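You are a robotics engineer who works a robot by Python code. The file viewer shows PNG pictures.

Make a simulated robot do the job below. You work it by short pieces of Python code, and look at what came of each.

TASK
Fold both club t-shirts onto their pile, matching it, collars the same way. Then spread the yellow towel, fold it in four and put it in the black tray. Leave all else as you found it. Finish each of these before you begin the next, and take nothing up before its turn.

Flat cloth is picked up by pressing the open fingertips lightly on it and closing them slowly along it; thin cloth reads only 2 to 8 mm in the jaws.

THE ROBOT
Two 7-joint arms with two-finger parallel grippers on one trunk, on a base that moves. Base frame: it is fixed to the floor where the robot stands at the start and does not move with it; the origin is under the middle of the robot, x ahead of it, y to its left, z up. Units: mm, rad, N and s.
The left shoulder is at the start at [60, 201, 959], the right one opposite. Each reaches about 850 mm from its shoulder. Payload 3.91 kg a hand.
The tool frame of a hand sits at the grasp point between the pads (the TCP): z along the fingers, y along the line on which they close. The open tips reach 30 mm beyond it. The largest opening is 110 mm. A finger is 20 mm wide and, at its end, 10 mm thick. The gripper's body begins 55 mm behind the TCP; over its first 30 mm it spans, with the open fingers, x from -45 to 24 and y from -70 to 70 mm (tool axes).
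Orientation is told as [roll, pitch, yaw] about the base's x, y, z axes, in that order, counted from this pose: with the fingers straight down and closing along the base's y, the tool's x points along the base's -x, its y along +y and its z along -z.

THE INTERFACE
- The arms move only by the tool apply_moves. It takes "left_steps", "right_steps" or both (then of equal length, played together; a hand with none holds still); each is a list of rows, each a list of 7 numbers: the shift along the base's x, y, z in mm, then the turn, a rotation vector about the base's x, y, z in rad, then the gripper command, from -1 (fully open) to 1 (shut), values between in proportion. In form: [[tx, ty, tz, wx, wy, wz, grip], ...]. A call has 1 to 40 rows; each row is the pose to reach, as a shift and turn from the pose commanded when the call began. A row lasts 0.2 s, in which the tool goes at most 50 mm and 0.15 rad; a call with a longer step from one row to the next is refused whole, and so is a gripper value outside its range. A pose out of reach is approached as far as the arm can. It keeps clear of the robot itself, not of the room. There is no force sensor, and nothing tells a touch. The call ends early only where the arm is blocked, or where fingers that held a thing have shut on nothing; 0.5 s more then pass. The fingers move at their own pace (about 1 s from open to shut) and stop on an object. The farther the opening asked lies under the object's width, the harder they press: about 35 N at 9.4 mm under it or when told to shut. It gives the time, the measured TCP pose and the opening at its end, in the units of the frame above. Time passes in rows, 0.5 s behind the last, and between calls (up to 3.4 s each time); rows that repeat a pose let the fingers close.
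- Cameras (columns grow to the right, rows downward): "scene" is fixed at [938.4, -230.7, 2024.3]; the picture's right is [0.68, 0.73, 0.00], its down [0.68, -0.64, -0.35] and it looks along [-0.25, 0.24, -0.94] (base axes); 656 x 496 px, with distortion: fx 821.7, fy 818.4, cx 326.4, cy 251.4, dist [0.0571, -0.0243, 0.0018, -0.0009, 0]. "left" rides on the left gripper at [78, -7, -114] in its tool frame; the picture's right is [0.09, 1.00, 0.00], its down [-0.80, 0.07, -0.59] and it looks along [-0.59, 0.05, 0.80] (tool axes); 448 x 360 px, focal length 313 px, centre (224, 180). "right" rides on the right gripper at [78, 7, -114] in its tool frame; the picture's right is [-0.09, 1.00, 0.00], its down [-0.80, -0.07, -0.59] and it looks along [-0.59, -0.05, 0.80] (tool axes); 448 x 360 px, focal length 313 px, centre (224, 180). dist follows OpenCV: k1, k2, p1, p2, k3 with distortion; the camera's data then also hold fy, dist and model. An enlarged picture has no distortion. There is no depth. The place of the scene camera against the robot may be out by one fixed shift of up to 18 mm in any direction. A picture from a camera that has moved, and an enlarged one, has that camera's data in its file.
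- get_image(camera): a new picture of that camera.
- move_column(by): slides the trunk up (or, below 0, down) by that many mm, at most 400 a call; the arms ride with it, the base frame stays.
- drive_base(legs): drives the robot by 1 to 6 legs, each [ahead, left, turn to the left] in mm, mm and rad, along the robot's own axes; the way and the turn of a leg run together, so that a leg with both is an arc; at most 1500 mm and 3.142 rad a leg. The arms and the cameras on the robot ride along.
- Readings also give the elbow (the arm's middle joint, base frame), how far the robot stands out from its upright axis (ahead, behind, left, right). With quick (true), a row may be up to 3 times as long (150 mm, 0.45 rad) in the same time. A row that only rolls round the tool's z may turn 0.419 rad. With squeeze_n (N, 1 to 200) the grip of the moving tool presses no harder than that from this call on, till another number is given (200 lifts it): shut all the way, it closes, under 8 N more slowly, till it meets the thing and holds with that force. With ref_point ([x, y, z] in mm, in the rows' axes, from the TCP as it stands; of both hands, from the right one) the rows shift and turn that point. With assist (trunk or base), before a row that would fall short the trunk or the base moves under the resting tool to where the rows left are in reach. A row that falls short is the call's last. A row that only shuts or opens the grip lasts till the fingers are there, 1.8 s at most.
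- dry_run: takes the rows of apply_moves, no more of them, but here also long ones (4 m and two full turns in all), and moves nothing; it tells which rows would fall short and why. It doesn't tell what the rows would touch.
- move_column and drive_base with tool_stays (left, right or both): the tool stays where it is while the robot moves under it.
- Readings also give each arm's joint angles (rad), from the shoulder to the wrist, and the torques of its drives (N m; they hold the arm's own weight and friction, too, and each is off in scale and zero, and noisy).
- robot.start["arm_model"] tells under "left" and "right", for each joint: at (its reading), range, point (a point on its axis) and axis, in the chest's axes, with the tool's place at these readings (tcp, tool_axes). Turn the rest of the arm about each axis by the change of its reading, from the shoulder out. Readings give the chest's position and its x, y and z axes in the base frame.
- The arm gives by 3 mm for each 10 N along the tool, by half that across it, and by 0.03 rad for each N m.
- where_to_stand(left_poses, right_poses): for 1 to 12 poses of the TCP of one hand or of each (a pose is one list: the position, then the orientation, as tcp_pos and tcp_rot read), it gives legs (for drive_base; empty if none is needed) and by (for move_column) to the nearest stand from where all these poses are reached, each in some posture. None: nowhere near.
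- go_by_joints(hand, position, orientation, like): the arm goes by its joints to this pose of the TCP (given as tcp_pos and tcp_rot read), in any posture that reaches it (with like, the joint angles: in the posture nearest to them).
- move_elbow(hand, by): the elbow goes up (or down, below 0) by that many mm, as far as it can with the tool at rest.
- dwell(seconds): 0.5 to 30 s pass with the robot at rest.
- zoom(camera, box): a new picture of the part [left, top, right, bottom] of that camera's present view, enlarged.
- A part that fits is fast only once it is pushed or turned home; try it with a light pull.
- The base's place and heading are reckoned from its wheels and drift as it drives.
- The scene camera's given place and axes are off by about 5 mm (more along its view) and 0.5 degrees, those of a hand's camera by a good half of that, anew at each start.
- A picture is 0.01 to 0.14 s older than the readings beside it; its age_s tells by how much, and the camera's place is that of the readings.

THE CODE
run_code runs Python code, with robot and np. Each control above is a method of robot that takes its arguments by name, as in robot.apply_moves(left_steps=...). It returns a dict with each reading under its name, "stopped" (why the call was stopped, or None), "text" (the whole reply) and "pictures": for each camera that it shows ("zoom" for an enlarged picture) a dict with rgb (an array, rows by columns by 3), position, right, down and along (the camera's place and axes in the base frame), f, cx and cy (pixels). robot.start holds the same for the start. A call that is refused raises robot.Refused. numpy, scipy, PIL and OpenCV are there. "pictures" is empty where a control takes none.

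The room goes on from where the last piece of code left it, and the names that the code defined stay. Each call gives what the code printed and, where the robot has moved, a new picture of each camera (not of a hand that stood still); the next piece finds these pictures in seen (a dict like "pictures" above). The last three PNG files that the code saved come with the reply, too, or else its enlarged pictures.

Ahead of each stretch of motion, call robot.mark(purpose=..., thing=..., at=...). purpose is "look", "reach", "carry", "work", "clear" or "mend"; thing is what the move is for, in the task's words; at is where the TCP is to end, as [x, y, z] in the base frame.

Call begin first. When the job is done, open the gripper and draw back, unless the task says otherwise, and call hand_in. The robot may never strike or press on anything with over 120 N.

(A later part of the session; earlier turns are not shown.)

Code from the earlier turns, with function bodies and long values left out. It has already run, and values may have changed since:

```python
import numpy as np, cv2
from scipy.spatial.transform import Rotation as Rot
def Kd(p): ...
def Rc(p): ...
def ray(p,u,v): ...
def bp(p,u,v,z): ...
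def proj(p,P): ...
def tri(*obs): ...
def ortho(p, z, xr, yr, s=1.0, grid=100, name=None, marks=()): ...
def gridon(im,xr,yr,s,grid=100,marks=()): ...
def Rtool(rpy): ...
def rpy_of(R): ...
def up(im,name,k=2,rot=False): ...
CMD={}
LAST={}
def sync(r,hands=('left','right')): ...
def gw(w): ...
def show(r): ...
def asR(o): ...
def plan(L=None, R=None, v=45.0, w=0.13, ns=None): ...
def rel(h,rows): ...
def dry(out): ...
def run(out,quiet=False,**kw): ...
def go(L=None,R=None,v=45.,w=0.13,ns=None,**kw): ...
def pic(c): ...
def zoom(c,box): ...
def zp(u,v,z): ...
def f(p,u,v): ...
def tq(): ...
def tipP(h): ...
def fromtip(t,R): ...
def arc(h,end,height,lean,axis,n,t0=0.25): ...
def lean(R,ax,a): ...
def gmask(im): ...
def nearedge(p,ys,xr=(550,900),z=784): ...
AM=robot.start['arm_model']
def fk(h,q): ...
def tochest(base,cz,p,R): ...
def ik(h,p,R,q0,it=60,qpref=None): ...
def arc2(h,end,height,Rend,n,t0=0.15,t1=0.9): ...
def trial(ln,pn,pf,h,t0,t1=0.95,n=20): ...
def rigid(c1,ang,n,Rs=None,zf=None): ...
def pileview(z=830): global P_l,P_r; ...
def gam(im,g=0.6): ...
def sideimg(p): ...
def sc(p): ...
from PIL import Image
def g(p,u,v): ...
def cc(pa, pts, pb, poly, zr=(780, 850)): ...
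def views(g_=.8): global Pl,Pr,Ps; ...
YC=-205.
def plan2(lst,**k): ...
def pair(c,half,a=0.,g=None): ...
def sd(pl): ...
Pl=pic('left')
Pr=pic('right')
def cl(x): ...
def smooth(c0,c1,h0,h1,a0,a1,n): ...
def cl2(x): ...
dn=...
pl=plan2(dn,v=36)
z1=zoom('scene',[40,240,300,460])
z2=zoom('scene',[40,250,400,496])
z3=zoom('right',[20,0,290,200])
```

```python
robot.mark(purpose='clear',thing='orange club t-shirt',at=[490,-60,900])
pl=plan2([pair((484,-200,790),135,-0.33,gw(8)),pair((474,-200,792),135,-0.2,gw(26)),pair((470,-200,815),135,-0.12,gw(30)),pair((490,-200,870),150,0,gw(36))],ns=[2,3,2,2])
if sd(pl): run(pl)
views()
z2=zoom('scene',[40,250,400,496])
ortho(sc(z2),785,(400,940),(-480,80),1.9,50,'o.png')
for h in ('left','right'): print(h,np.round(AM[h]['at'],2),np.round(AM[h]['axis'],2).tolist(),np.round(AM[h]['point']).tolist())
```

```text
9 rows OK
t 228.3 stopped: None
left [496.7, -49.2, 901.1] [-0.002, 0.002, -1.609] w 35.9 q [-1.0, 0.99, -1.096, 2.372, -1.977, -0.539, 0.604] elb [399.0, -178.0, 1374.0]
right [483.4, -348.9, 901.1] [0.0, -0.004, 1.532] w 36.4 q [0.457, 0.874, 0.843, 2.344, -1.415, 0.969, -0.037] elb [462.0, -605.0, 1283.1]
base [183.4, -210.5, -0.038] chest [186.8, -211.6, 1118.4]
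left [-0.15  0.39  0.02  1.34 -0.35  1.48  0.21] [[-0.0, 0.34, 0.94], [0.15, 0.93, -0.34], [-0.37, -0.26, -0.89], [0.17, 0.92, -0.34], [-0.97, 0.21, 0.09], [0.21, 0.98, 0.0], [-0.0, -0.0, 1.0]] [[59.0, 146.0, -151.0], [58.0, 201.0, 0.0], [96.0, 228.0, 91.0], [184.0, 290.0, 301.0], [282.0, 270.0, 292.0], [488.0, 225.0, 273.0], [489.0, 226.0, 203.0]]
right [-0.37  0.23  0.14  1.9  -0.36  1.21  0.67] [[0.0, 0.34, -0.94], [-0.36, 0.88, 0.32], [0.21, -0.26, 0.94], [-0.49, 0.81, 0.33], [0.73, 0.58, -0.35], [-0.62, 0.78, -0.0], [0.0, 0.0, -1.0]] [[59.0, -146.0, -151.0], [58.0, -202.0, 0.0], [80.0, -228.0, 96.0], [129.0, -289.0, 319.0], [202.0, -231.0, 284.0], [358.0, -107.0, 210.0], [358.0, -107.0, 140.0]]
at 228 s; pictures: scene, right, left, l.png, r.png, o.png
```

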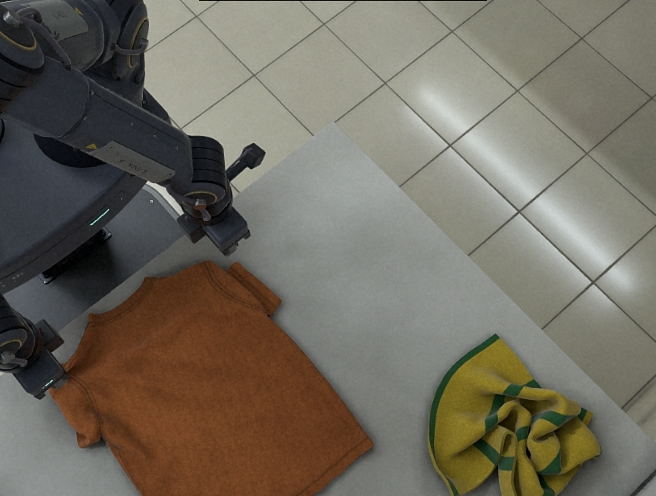

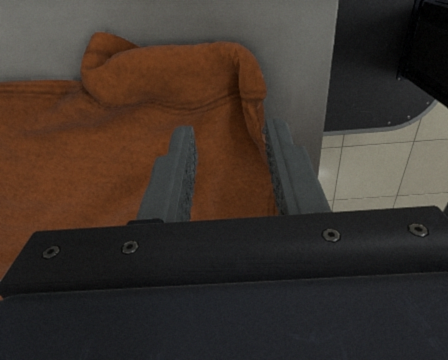

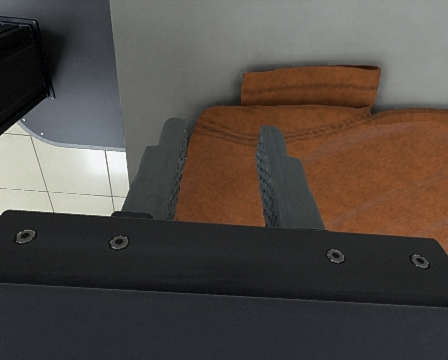

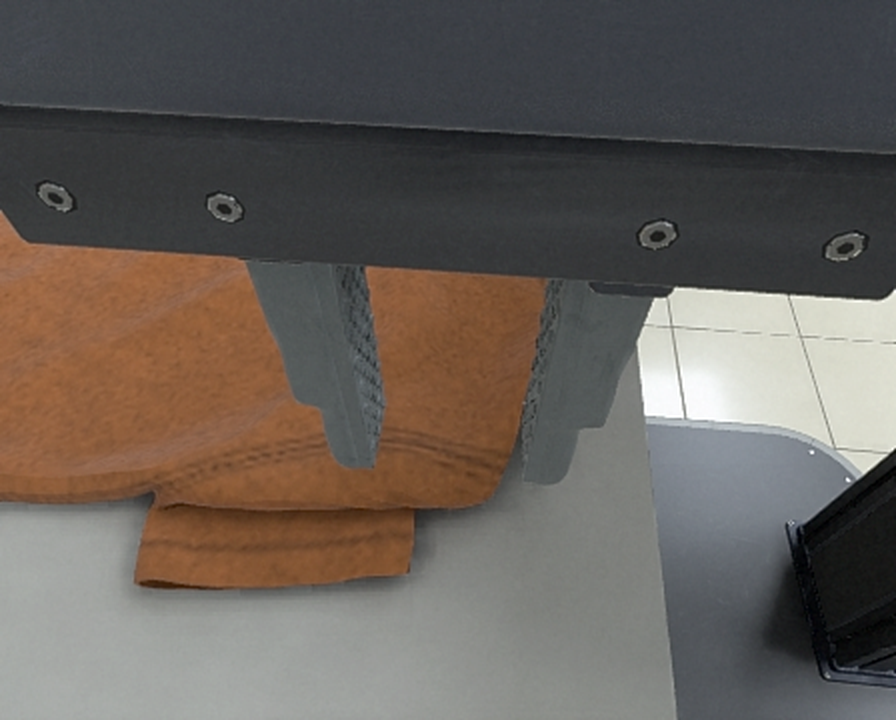

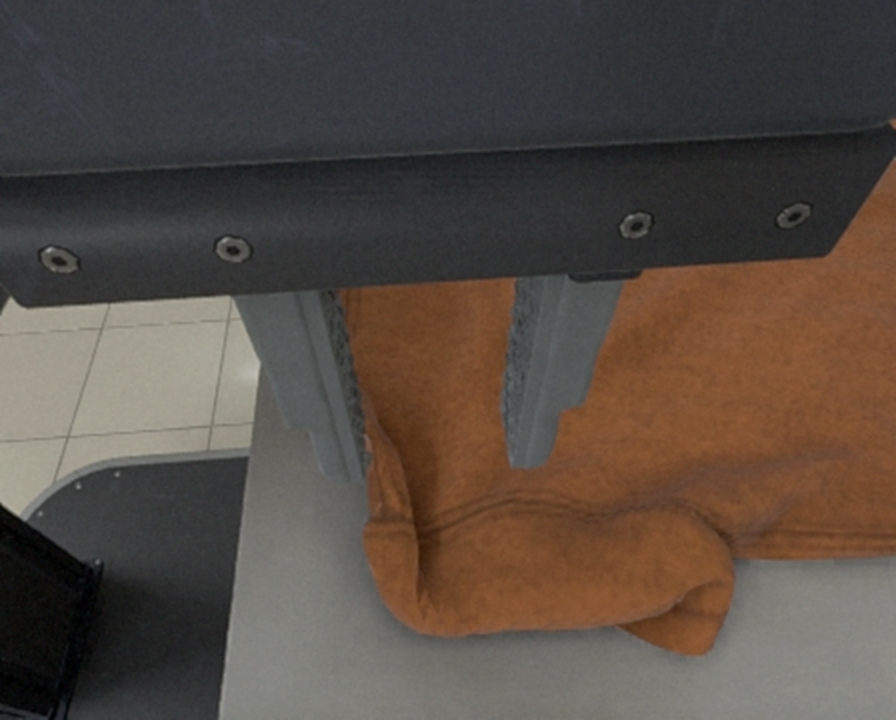

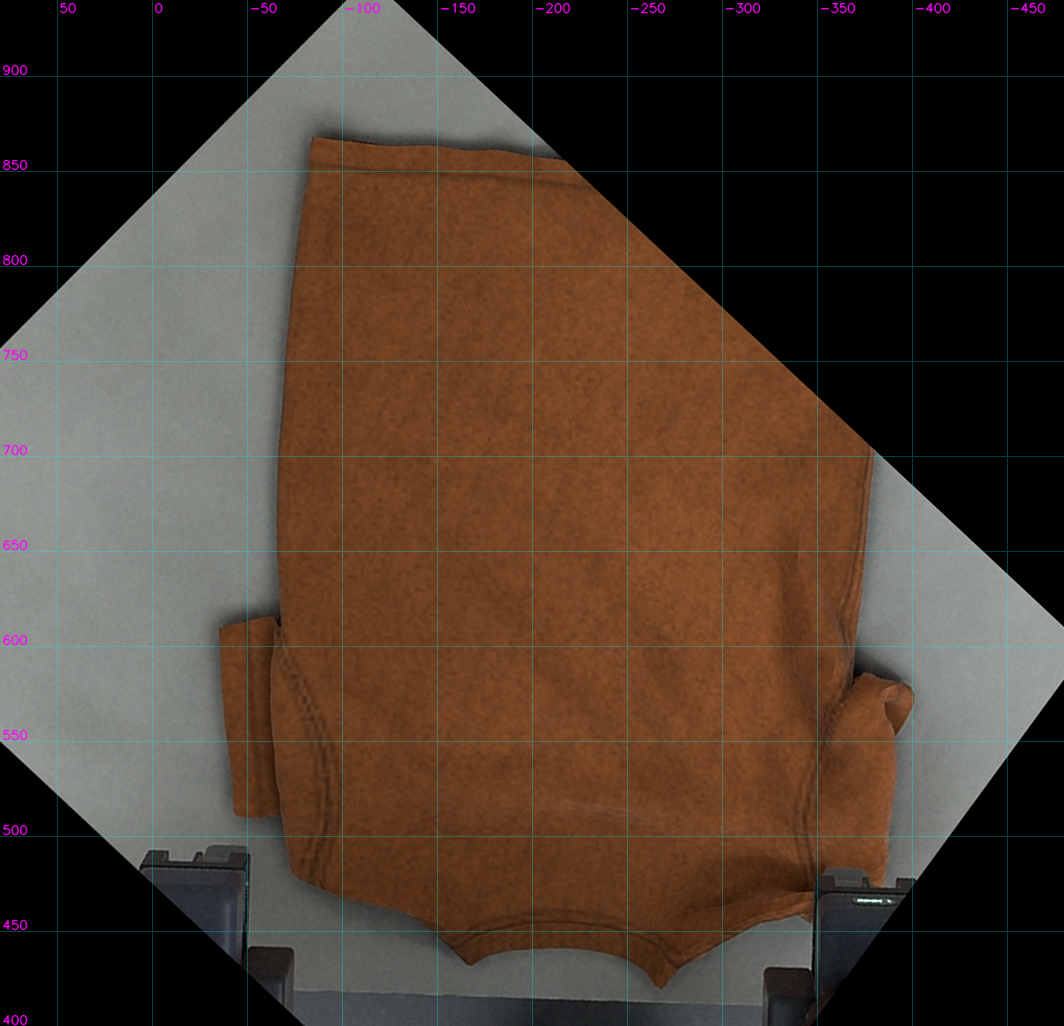

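```python
for u,v in((137,582),(408,573),(155,500),(490,500)): print('L',bp(*f(Pl,u,v),785).round(0))
for u,v in((710,655),(735,555),(420,630),(365,530),(890,556)): print('R',bp(*f(Pr,u,v),788).round(0))
xr,yr=(400,940),(-480,80)
a=ortho(Pl,785,xr,yr,1.9);b=ortho(Pr,785,xr,yr,1.9);c=ortho(sc(z2),785,xr,yr,1.9)
m=np.where(np.arange(a.shape[1])[None,:,None]<a.shape[1]//2,a,b)
mask=((c[...,0].astype(int)-c[...,2])>25).astype(np.uint8); cs,_=cv2.findContours(mask,cv2.RETR_EXTERNAL,cv2.CHAIN_APPROX_NONE)
m=np.ascontiguousarray(m);cv2.drawContours(m,[max(cs,key=len)],-1,(255,255,255),1)
Image.fromarray(gridon(m,xr,yr,1.9,50)).save('o.png')
z3=zoom('right',[60,0,300,150]); up(gam(z3['rgb'],.7),'r.png',2,True)
```

```text
L [608. -35. 785.]
L [511. -43. 785.]
L [612. -67. 785.]
L [481. -73. 785.]
R [ 567. -393.  788.]
R [ 589. -361.  788.]
R [ 472. -372.  788.]
R [ 455. -334.  788.]
R [ 645. -369.  788.]
at 228 s; pictures: o.png, r.png
```

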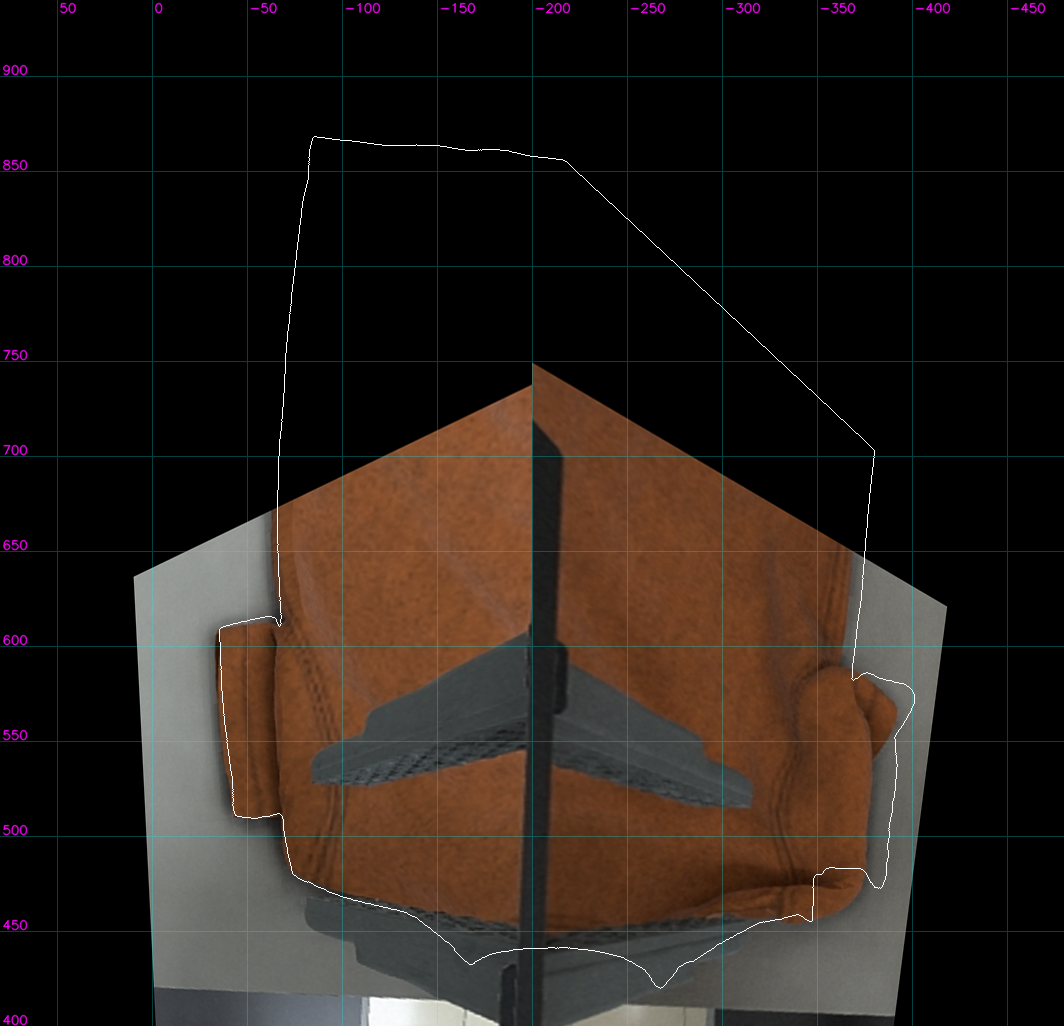

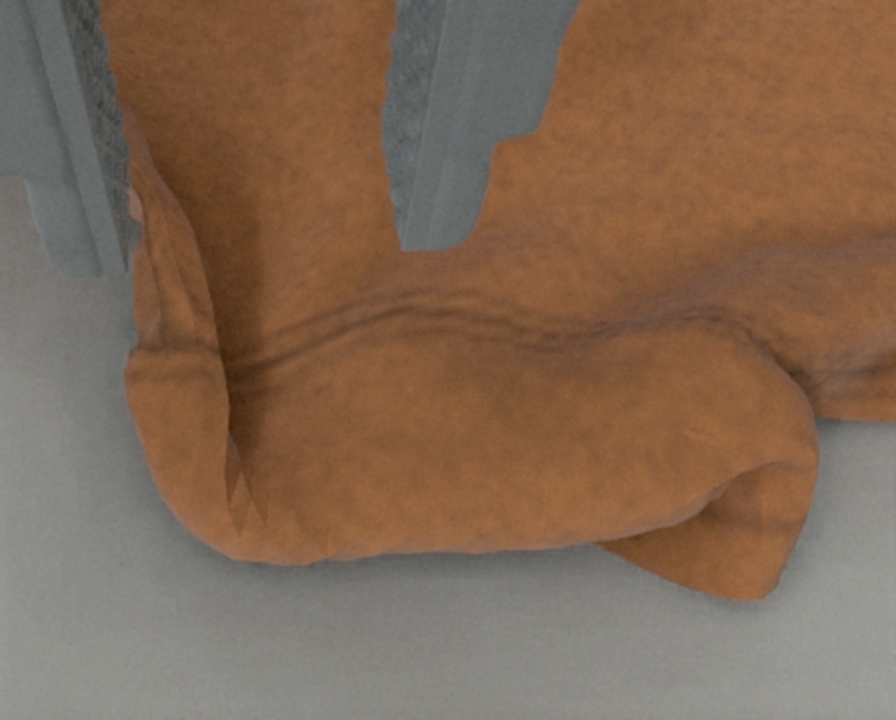

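```python
def segd(a,b,c,d):
    t=np.linspace(0,1,15)[:,None];A=a+(b-a)*t;B=c+(d-c)*t
    return np.linalg.norm(A[:,None]-B[None],axis=2).min()
def armpts(h,q,base,cz):
    t,Rt,pts,axs=fk(h,q);B=Rot.from_euler('z',base[2]).as_matrix();o=np.array([base[0]+3,base[1],cz])
    return [B@p+o for p in (pts[1],pts[3],pts[5],t)]
def simarm(h,poses,q0,base,cz,qpref=None):
    q=np.array(q0,float);out=[]
    for p,R in poses:
        pc,Rc_=tochest(base,cz,p,R);q,e,er=ik(h,pc,Rc_,q,qpref=qpref);out.append((q.copy(),e,er,armpts(h,q,base,cz)))
    return out
def report(Ls,Rs):
    for l,r in zip(Ls,Rs):
        d=min(segd(l[3][i],l[3][i+1],r[3][j],r[3][j+1]) for i in range(3) for j in range(3))
        print('L',l[0].round(2),round(l[1]),round(l[2],2),'elb',l[3][1].round(0),'| R',r[0].round(2),round(r[1]),round(r[2],2),'elb',r[3][1].round(0),'d',round(d))
base=LAST['robot x, y, heading'];cz=1118
qn=[0.2,1.0,0.85,1.9,-1.3,1.1,-0.5]
ax=np.array([np.cos(-.07),np.sin(-.07),0]); ay=np.array([-ax[1],ax[0],0])
def ori(yaw,pitch=0.,roll=0.):
    # pitch>0: fingers point ahead; roll>0: fingers point to +y
    return lean(lean(Rtool((0,0,yaw-.07)),ay,-pitch),ax,roll)
for yl in (np.pi,):
  for yr_,pt in ((0,0.5),(np.pi,0.5),(np.pi,0.3)):
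    print('yaw',yl,yr_,pt)
    Lp=[(fromtip(t,ori(yl,0,r)),ori(yl,0,r)) for t,r in(((497,-355,840),0),((497,-355,782),0),((499,-300,835),-.3),((502,-247,800),-.65))]
    Rp=[(fromtip(t,ori(yr_,pt,r)),ori(yr_,pt,r)) for t,r in(((826,-375,840),0),((826,-375,782),0),((831,-320,835),-.3),((836,-265,800),-.65))]
    q0=np.array(qn);q0[6]=-1.6
    q1=np.array(qn);q1[6]=-1.6 if yr_ else 1.5
    report(simarm('left',Lp,q0,base,cz),simarm('right',Rp,q1,base,cz))
```

```text
yaw 3.141592653589793 0 0.5
L [-0.26  1.38  0.8   1.72 -1.34  1.13 -1.38] 0 0.0 elb [ 570.  -83. 1208.] | R [ 0.33  1.19  0.66  1.46 -1.77  0.8   1.22] 0 0.0 elb [ 528. -565. 1201.] d 172
L [-0.26  1.49  0.71  1.68 -1.44  1.04 -1.35] 0 0.0 elb [ 575.  -97. 1174.] | R [ 0.34  1.31  0.6   1.41 -1.88  0.74  1.3 ] 0 0.0 elb [ 540. -558. 1164.] d 176
L [ 0.07  1.25  0.77  2.05 -1.59  0.77 -1.33] 0 0.0 elb [ 574.   33. 1211.] | R [ 0.04  1.33  0.57  1.29 -1.79  1.09  1.25] 0 0.0 elb [ 563. -468. 1190.] d 191
L [ 0.48  1.27  0.62  2.17 -1.95  0.33 -1.42] 0 0.0 elb [ 545.  152. 1161.] | R [-0.25  1.64  0.45  0.87 -1.78  1.35  1.12] 0 0.0 elb [ 567. -342. 1126.] d 192
yaw 3.141592653589793 3.141592653589793 0.5
L [-0.26  1.38  0.8   1.72 -1.34  1.13 -1.38] 0 0.0 elb [ 570.  -83. 1208.] | R [ 0.34  1.19  0.66  1.46 -1.77  0.8  -1.92] 0 0.0 elb [ 528. -565. 1200.] d 172
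L [-0.26  1.49  0.71  1.68 -1.44  1.04 -1.35] 0 0.0 elb [ 575.  -97. 1174.] | R [ 0.34  1.31  0.6   1.41 -1.88  0.74 -1.84] 0 0.0 elb [ 540. -558. 1164.] d 176
L [ 0.07  1.25  0.77  2.05 -1.59  0.77 -1.33] 0 0.0 elb [ 574.   33. 1211.] | R [ 0.04  1.33  0.57  1.29 -1.79  1.1  -1.89] 0 0.0 elb [ 563. -468. 1190.] d 191
L [ 0.48  1.27  0.62  2.17 -1.95  0.33 -1.42] 0 0.0 elb [ 545.  152. 1161.] | R [-0.25  1.64  0.45  0.87 -1.78  1.35 -2.03] 0 0.0 elb [ 567. -342. 1126.] d 192
yaw 3.141592653589793 3.141592653589793 0.3
L [-0.26  1.38  0.8   1.72 -1.34  1.13 -1.38] 0 0.0 elb [ 570.  -83. 1208.] | R [ 0.32  1.25  0.74  1.27 -1.47  0.98 -2.25] 0 0.0 elb [ 537. -557. 1183.] d 185
L [-0.26  1.49  0.71  1.68 -1.44  1.04 -1.35] 0 0.0 elb [ 575.  -97. 1174.] | R [ 0.33  1.36  0.69  1.22 -1.54  0.9  -2.22] 0 0.0 elb [ 545. -550. 1149.] d 195
L [ 0.07  1.25  0.77  2.05 -1.59  0.77 -1.33] 0 0.0 elb [ 574.   33. 1211.] | R [ 0.01  1.38  0.61  1.07 -1.54  1.21 -2.14] 0 0.0 elb [ 568. -453. 1177.] d 210
L [ 0.48  1.27  0.62  2.17 -1.95  0.33 -1.42] 0 0.0 elb [ 545.  152. 1161.] | R [-0.31  1.74  0.48  0.53 -1.58  1.46 -2.28] 0 0.0 elb [ 559. -313. 1100.] d 198
at 228 s; pictures: none, as the robot has not moved
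```

```python
robot.mark(purpose='reach',thing='orange club t-shirt, right hem corner and sleeve',at=[812,-375,876])
RH=ori(np.pi,0.5)
pl=plan(R=[(fromtip((822,-375,850),RH),RH,gw(30))])
if sd(pl): run(pl,quiet=True)
RS=ori(np.pi,0.)
try:
    r=robot.go_by_joints(hand='left',position=list(map(float,fromtip((497,-345,875),RS))),orientation=list(map(float,rpy_of(RS))),like=[-0.26,1.33,0.82,1.74,-1.3,1.15,-1.38]); show(r); sync(r,['left'])
    CMD['left']=(fromtip((497,-345,875),RS),RS)
except robot.Refused as e: print(e)
views()
ortho(Pr,784,(700,920),(-480,-260),4,20,'o.png');
```

```text
13 rows OK
t 235.3 stopped: None
left [496.6, -345.3, 904.9] [-0.002, 0.0, 3.07] w 35.9 q [-0.264, 1.272, 0.824, 1.775, -1.255, 1.143, -1.396] elb [563.0, -69.0, 1241.0]
right [807.8, -373.9, 876.5] [0.0, 0.498, 3.072] w 30.4 q [0.335, 1.161, 0.672, 1.496, -1.754, 0.815, -1.911] elb [524.0, -568.0, 1210.0]
base [183.4, -210.4, -0.038] chest [187.8, -211.7, 1118.1]
at 235 s; pictures: scene, right, left, l.png, r.png, o.png
```

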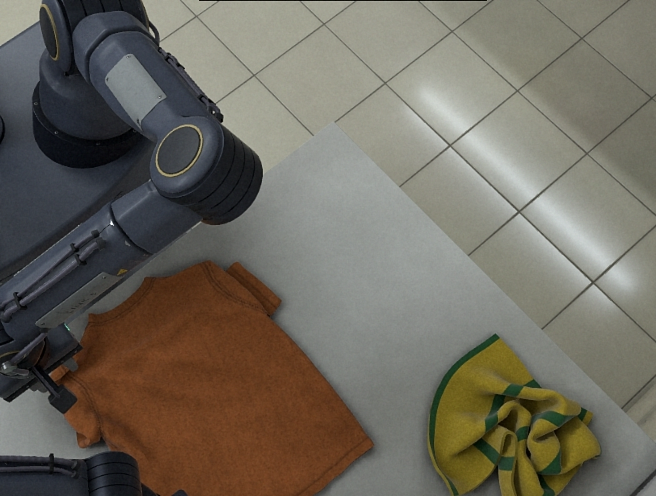

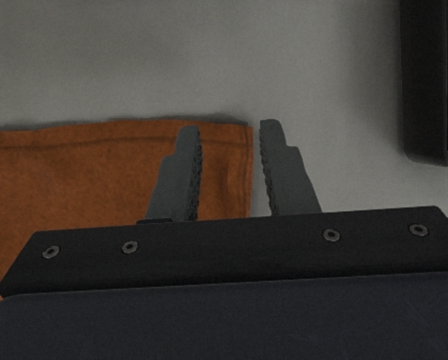

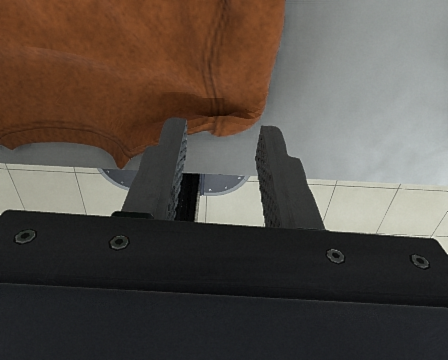

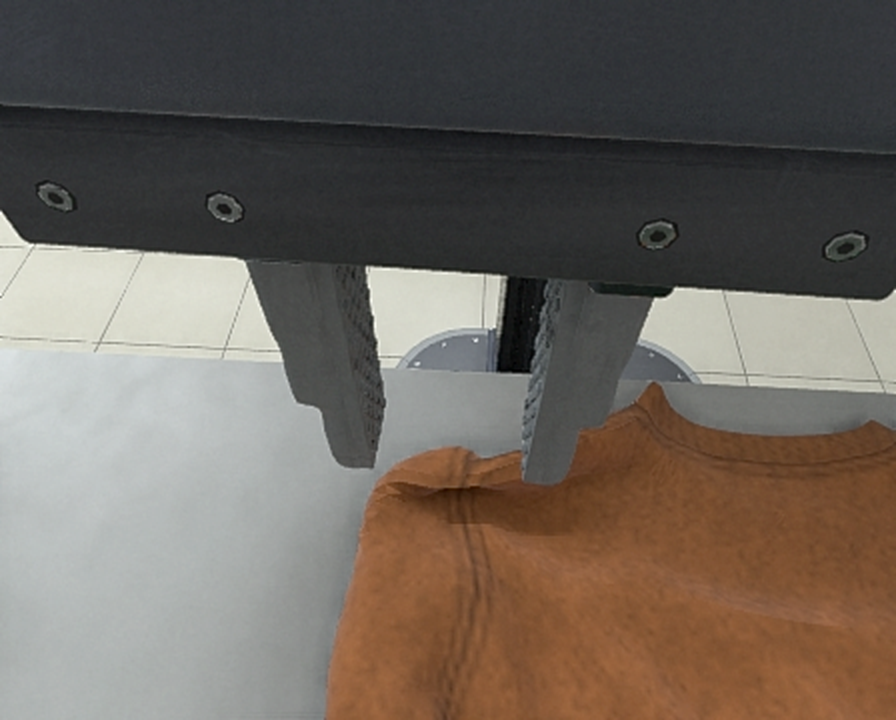

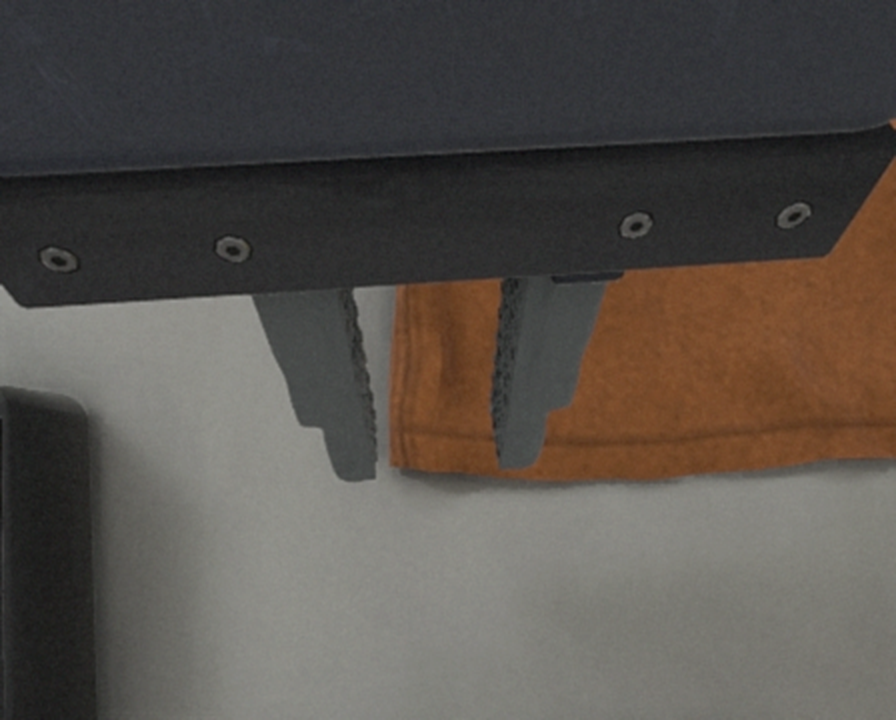

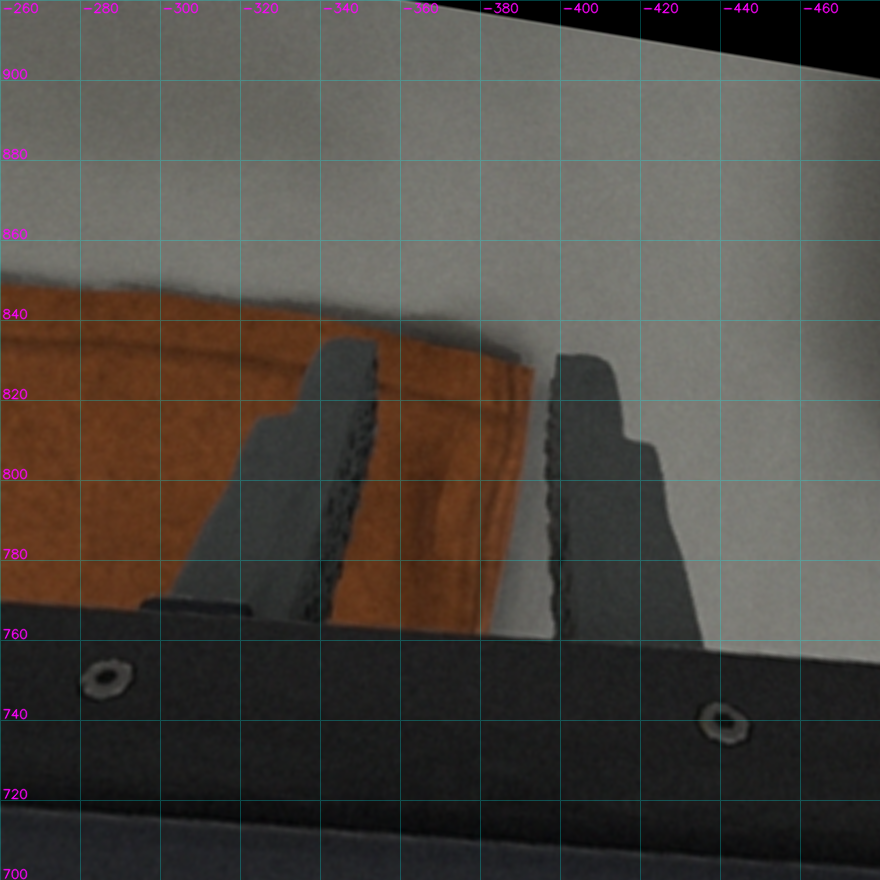

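```python
print([bp(*f(Pl,u,v),785).round(0) for u,v in((655,385),(870,423))],[bp(*f(Pl,u,v),795).round(0) for u,v in((470,455),(380,495),(485,590),(350,570))])
HR=np.array([824,-372,783.5]); SL=np.array([489,-350,784.])
pl=plan(L=[(fromtip(SL+[0,0,22],RS),RS,None),(fromtip(SL,RS),RS,None)],R=[(fromtip(HR+[0,0,18],RH),RH,None),(fromtip(HR,RH),RH,None)],ns=[2,2])
if sd(pl): run(pl)
print(CMD['left'][0],CMD['right'][0])
views()
```

```text
[array([ 415., -254.,  785.]), array([ 434., -165.,  785.])] [array([ 457., -337.,  795.]), array([ 475., -372.,  795.]), array([ 510., -333.,  795.]), array([ 504., -380.,  795.])]
4 rows OK
t 236.4 stopped: None
left [488.3, -350.2, 814.3] [-0.002, -0.002, 3.072] w 35.9 q [-0.286, 1.456, 0.679, 1.73, -1.429, 1.004, -1.311] elb [572.0, -101.0, 1188.0]
right [810.4, -370.6, 813.4] [-0.002, 0.503, 3.072] w 30.4 q [0.332, 1.297, 0.604, 1.426, -1.89, 0.749, -1.824] elb [539.0, -558.0, 1169.0]
base [183.4, -210.5, -0.038] chest [187.2, -211.8, 1118.9]
[ 489. -350.  814.] [ 809.65245723 -370.99402838  809.82747686]
at 236 s; pictures: scene, right, left, l.png, r.png
```

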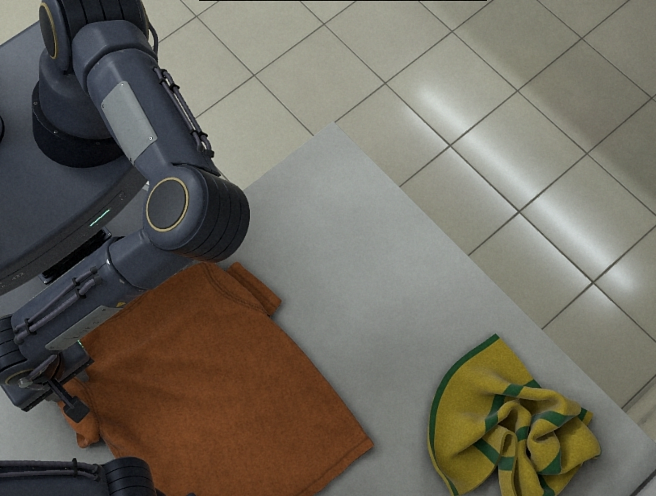

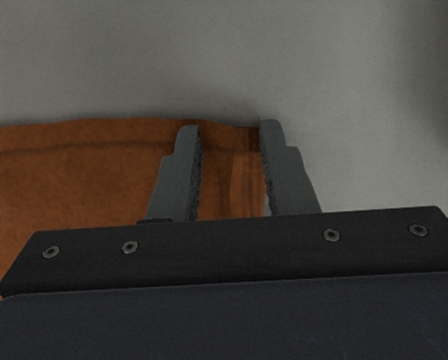

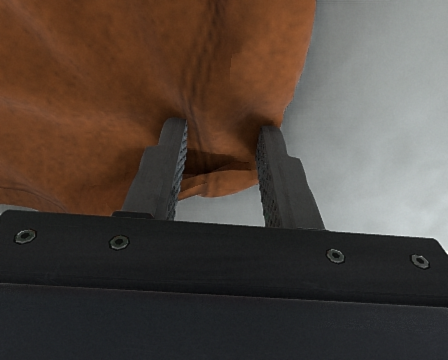

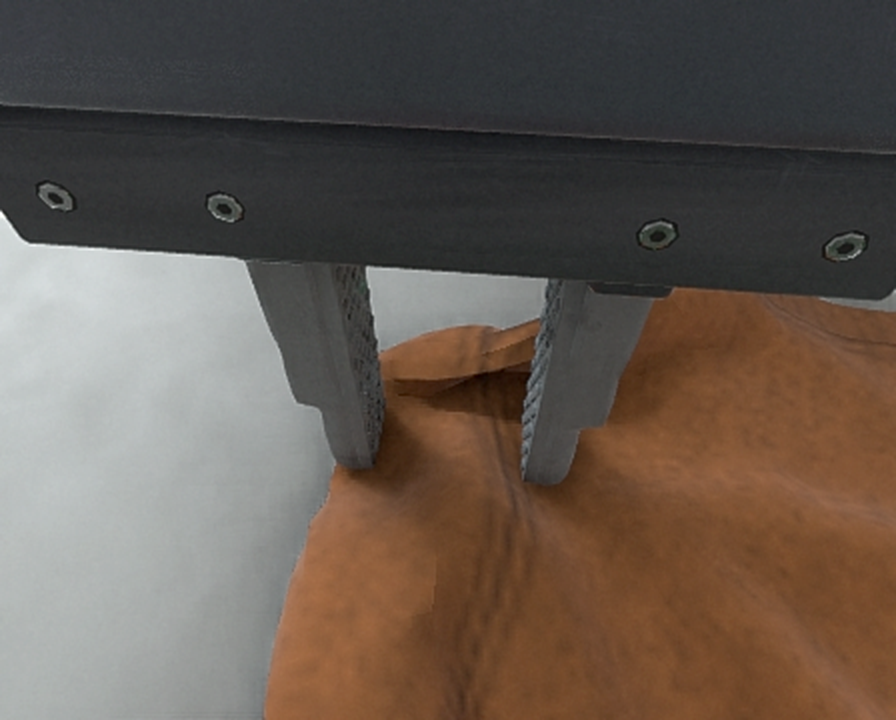

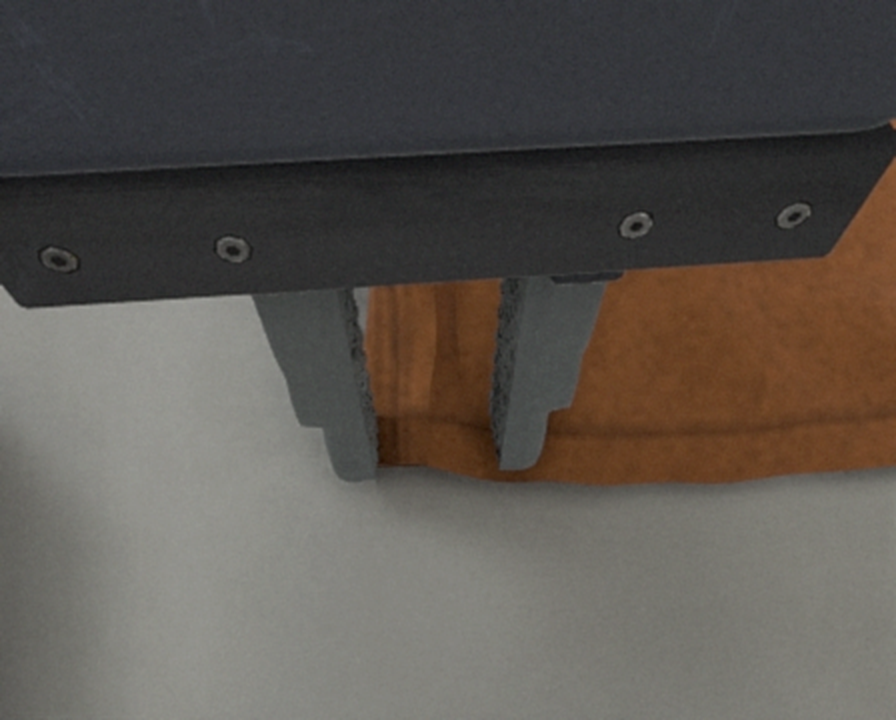

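```python
SL2=SL+[0,5,-2.5];HR2=HR+[0,5,1]
go(L=[(fromtip(SL+[0,0,-2.5],RS),RS,None),(fromtip(SL2,RS),RS,1.),(fromtip(SL2+[0,0,3],RS),RS,1.)],R=[(fromtip(HR+[0,0,1],RH),RH,None),(fromtip(HR2,RH),RH,1.),(fromtip(HR2+[0,0,3],RH),RH,1.)],ns=[1,6,2])
views()
```

```text
t 249.6 stopped: None
left [489.4, -345.0, 814.2] [0.0, 0.0, 3.068] w 4.4 q [-0.278, 1.445, 0.672, 1.747, -1.435, 0.995, -1.309] elb [573.0, -96.0, 1190.0]
right [809.7, -365.2, 814.4] [0.0, 0.504, 3.074] w 2.3 q [0.318, 1.295, 0.599, 1.433, -1.894, 0.754, -1.806] elb [541.0, -554.0, 1170.0]
base [183.4, -210.4, -0.038] chest [187.7, -211.7, 1118.4]
at 250 s; pictures: scene, right, left, l.png, r.png
```

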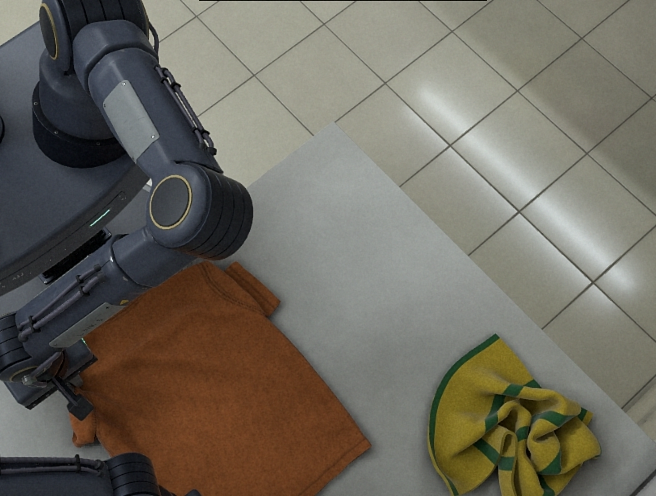

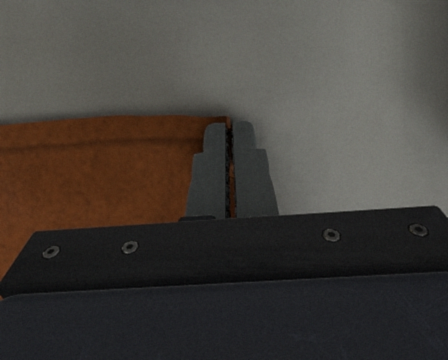

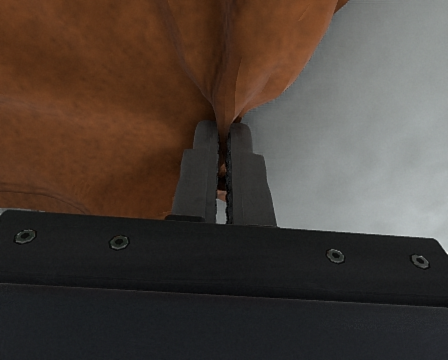

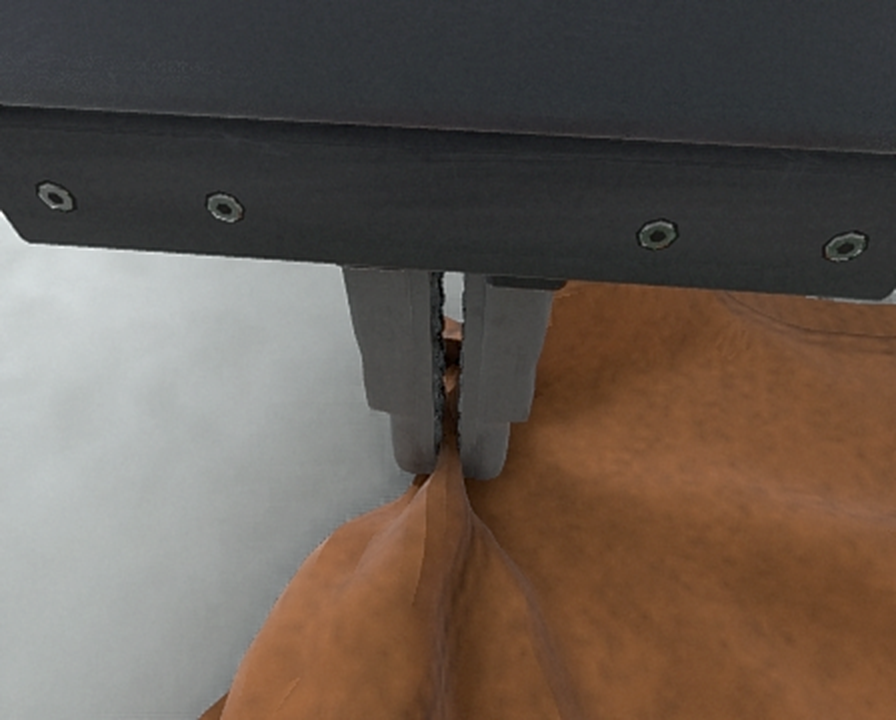

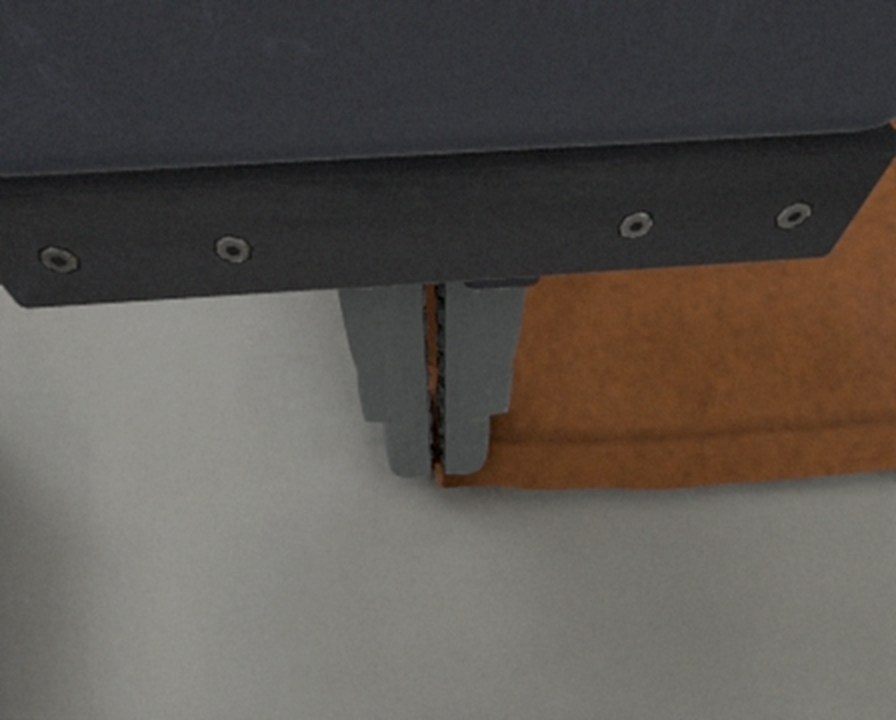

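```python
robot.mark(purpose='work',thing='orange club t-shirt, fold the right side in',at=[500,-250,820])
def lowest(rows):
    c=np.array([[x,y,z] for x in(-45,24) for y in(-70,70) for z in(-55,-85)]+[[98,y,-114] for y in(-25,25)])
    return min((p+c@R.T)[:,2].min() for p,R,g_ in rows)
pl={'left':arc2('left',(499,-264,797),50,ori(np.pi,0,-.6),10,0.2,0.9),'right':arc2('right',(833,-290,796),42,ori(np.pi,.42,-.5),10,0.2,0.9)}
print(lowest(pl['left']),lowest(pl['right']))
if sd(pl): run(pl)
views()
z2=zoom('scene',[40,250,400,496])
ortho(sc(z2),788,(400,940),(-480,80),1.9,50,'o.png');
```

```text
827.6285541296702 814.4486856364024
10 rows OK
t 252.7 stopped: None
left [500.2, -246.8, 821.7] [0.595, -0.002, 3.072] w 3.9 q [0.419, 1.316, 0.667, 2.161, -1.997, 0.447, -1.318] elb [558.0, 130.0, 1152.0]
right [822.1, -275.9, 820.7] [0.541, 0.367, -2.998] w 2.3 q [-0.138, 1.532, 0.492, 0.991, -1.707, 1.26, -2.011] elb [573.0, -389.0, 1146.0]
base [183.4, -210.4, -0.038] chest [188.0, -210.3, 1117.9]
at 253 s; pictures: scene, right, left, l.png, r.png, o.png
```

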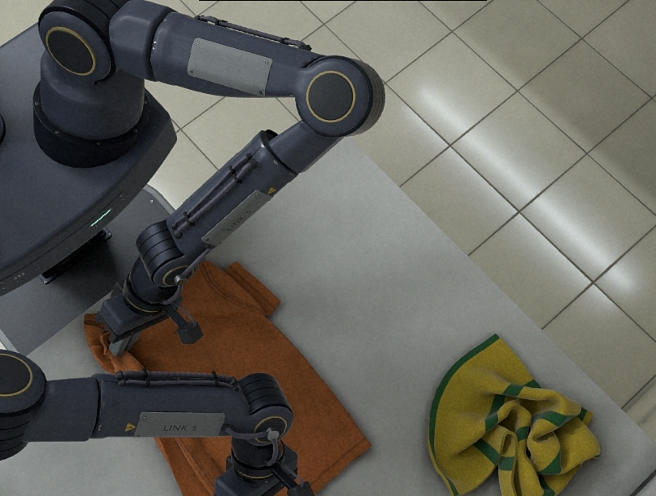

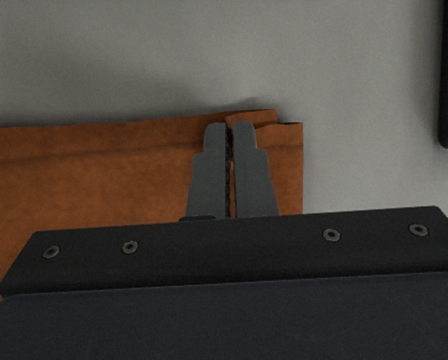

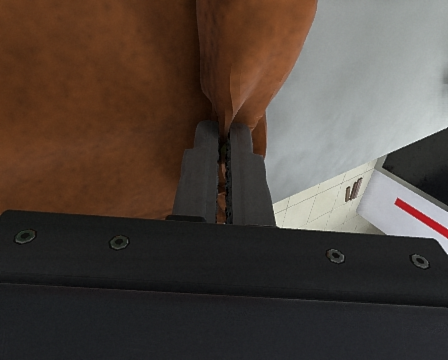

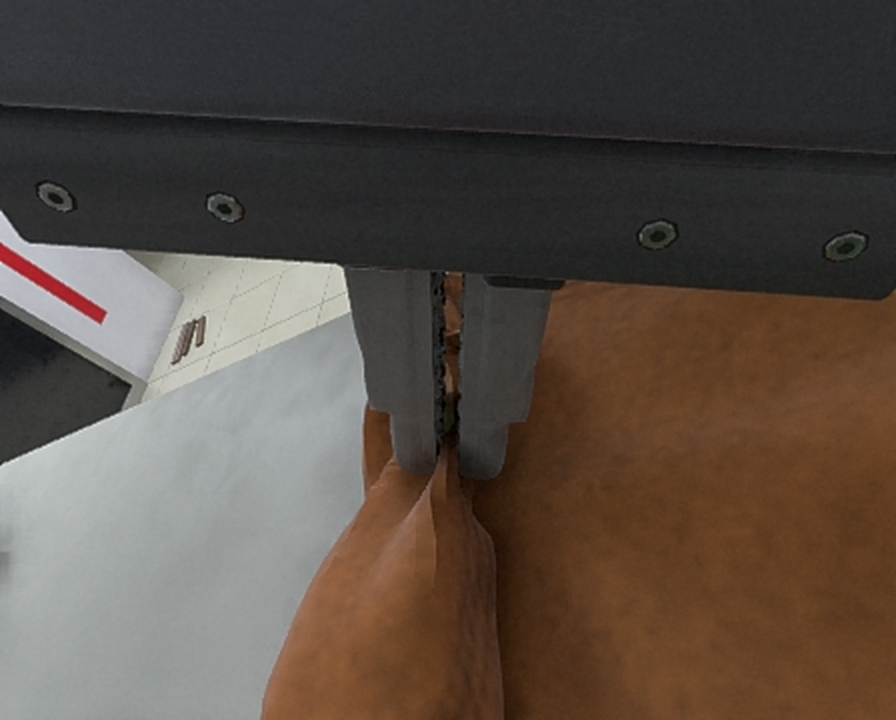

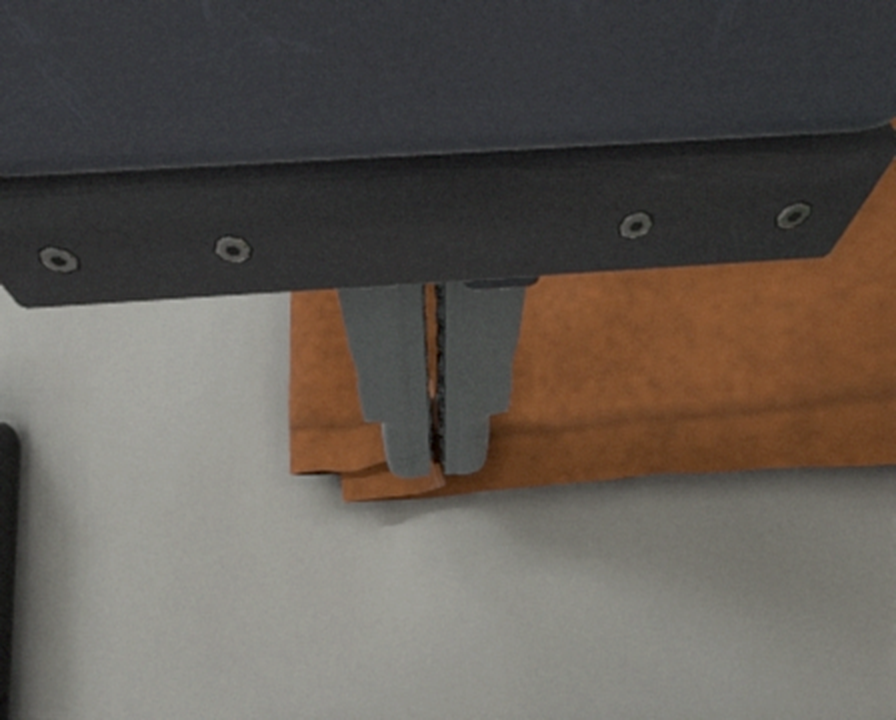

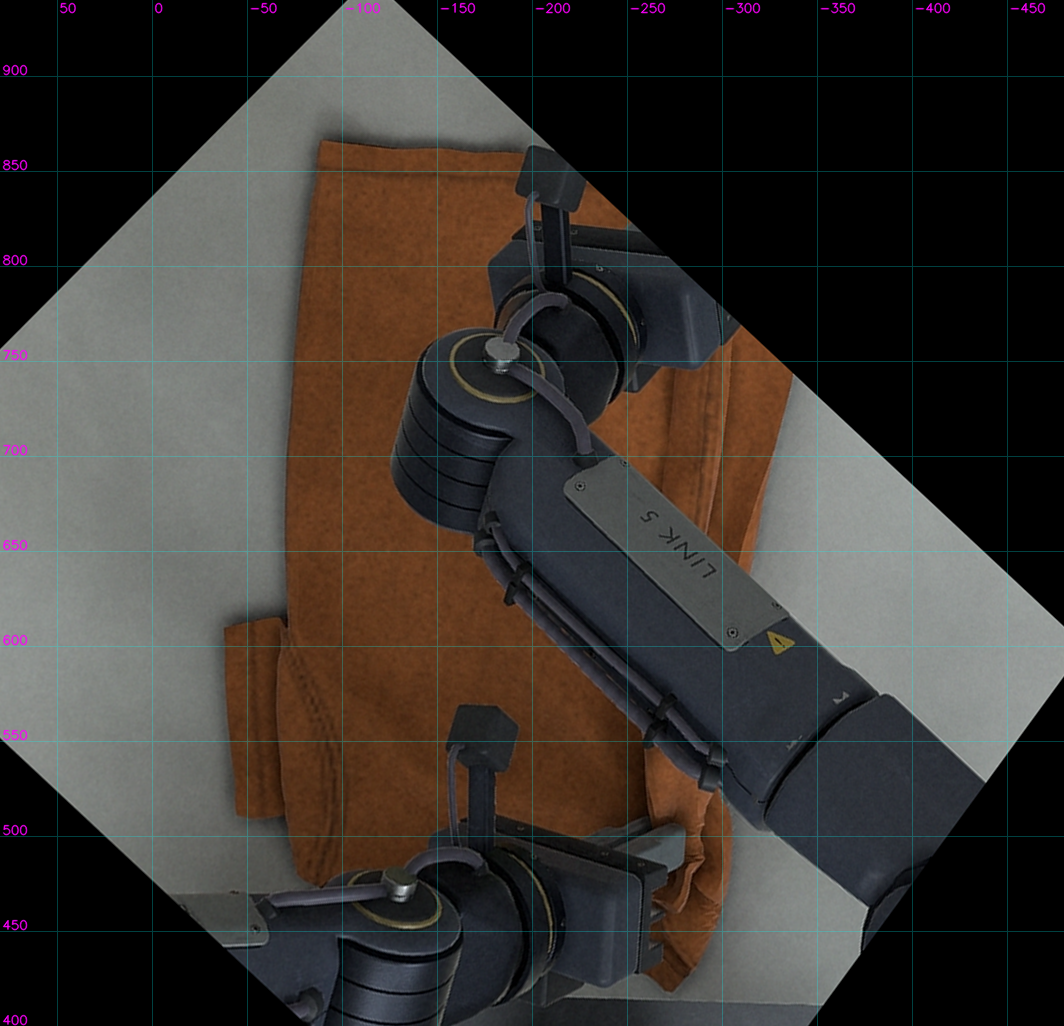

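```python
z3=zoom('right',[190,90,340,220]); up(gam(z3['rgb'],.7),'r.png',2,True)
z1=zoom('scene',[60,290,260,496]); up(gam(z1['rgb'],.65),'s.png',2)
for u,v in((292,470),(292,300),(345,500),(440,490),(890,463)): print(bp(*f(Pr,u,v),785).round(0),bp(*f(Pr,u,v),792).round(0))
z4=zoom('left',[180,0,380,200]); up(gam(z4['rgb'],.7),'l.png',2,True)
```

```text
[ 831. -352.  785.] [ 832. -346.  792.]
[ 775. -346.  785.] [ 778. -340.  792.]
[ 843. -332.  785.] [ 843. -327.  792.]
[ 844. -300.  785.] [ 845. -296.  792.]
[ 854. -195.  785.] [ 854. -196.  792.]
at 253 s; pictures: r.png, s.png, l.png
```

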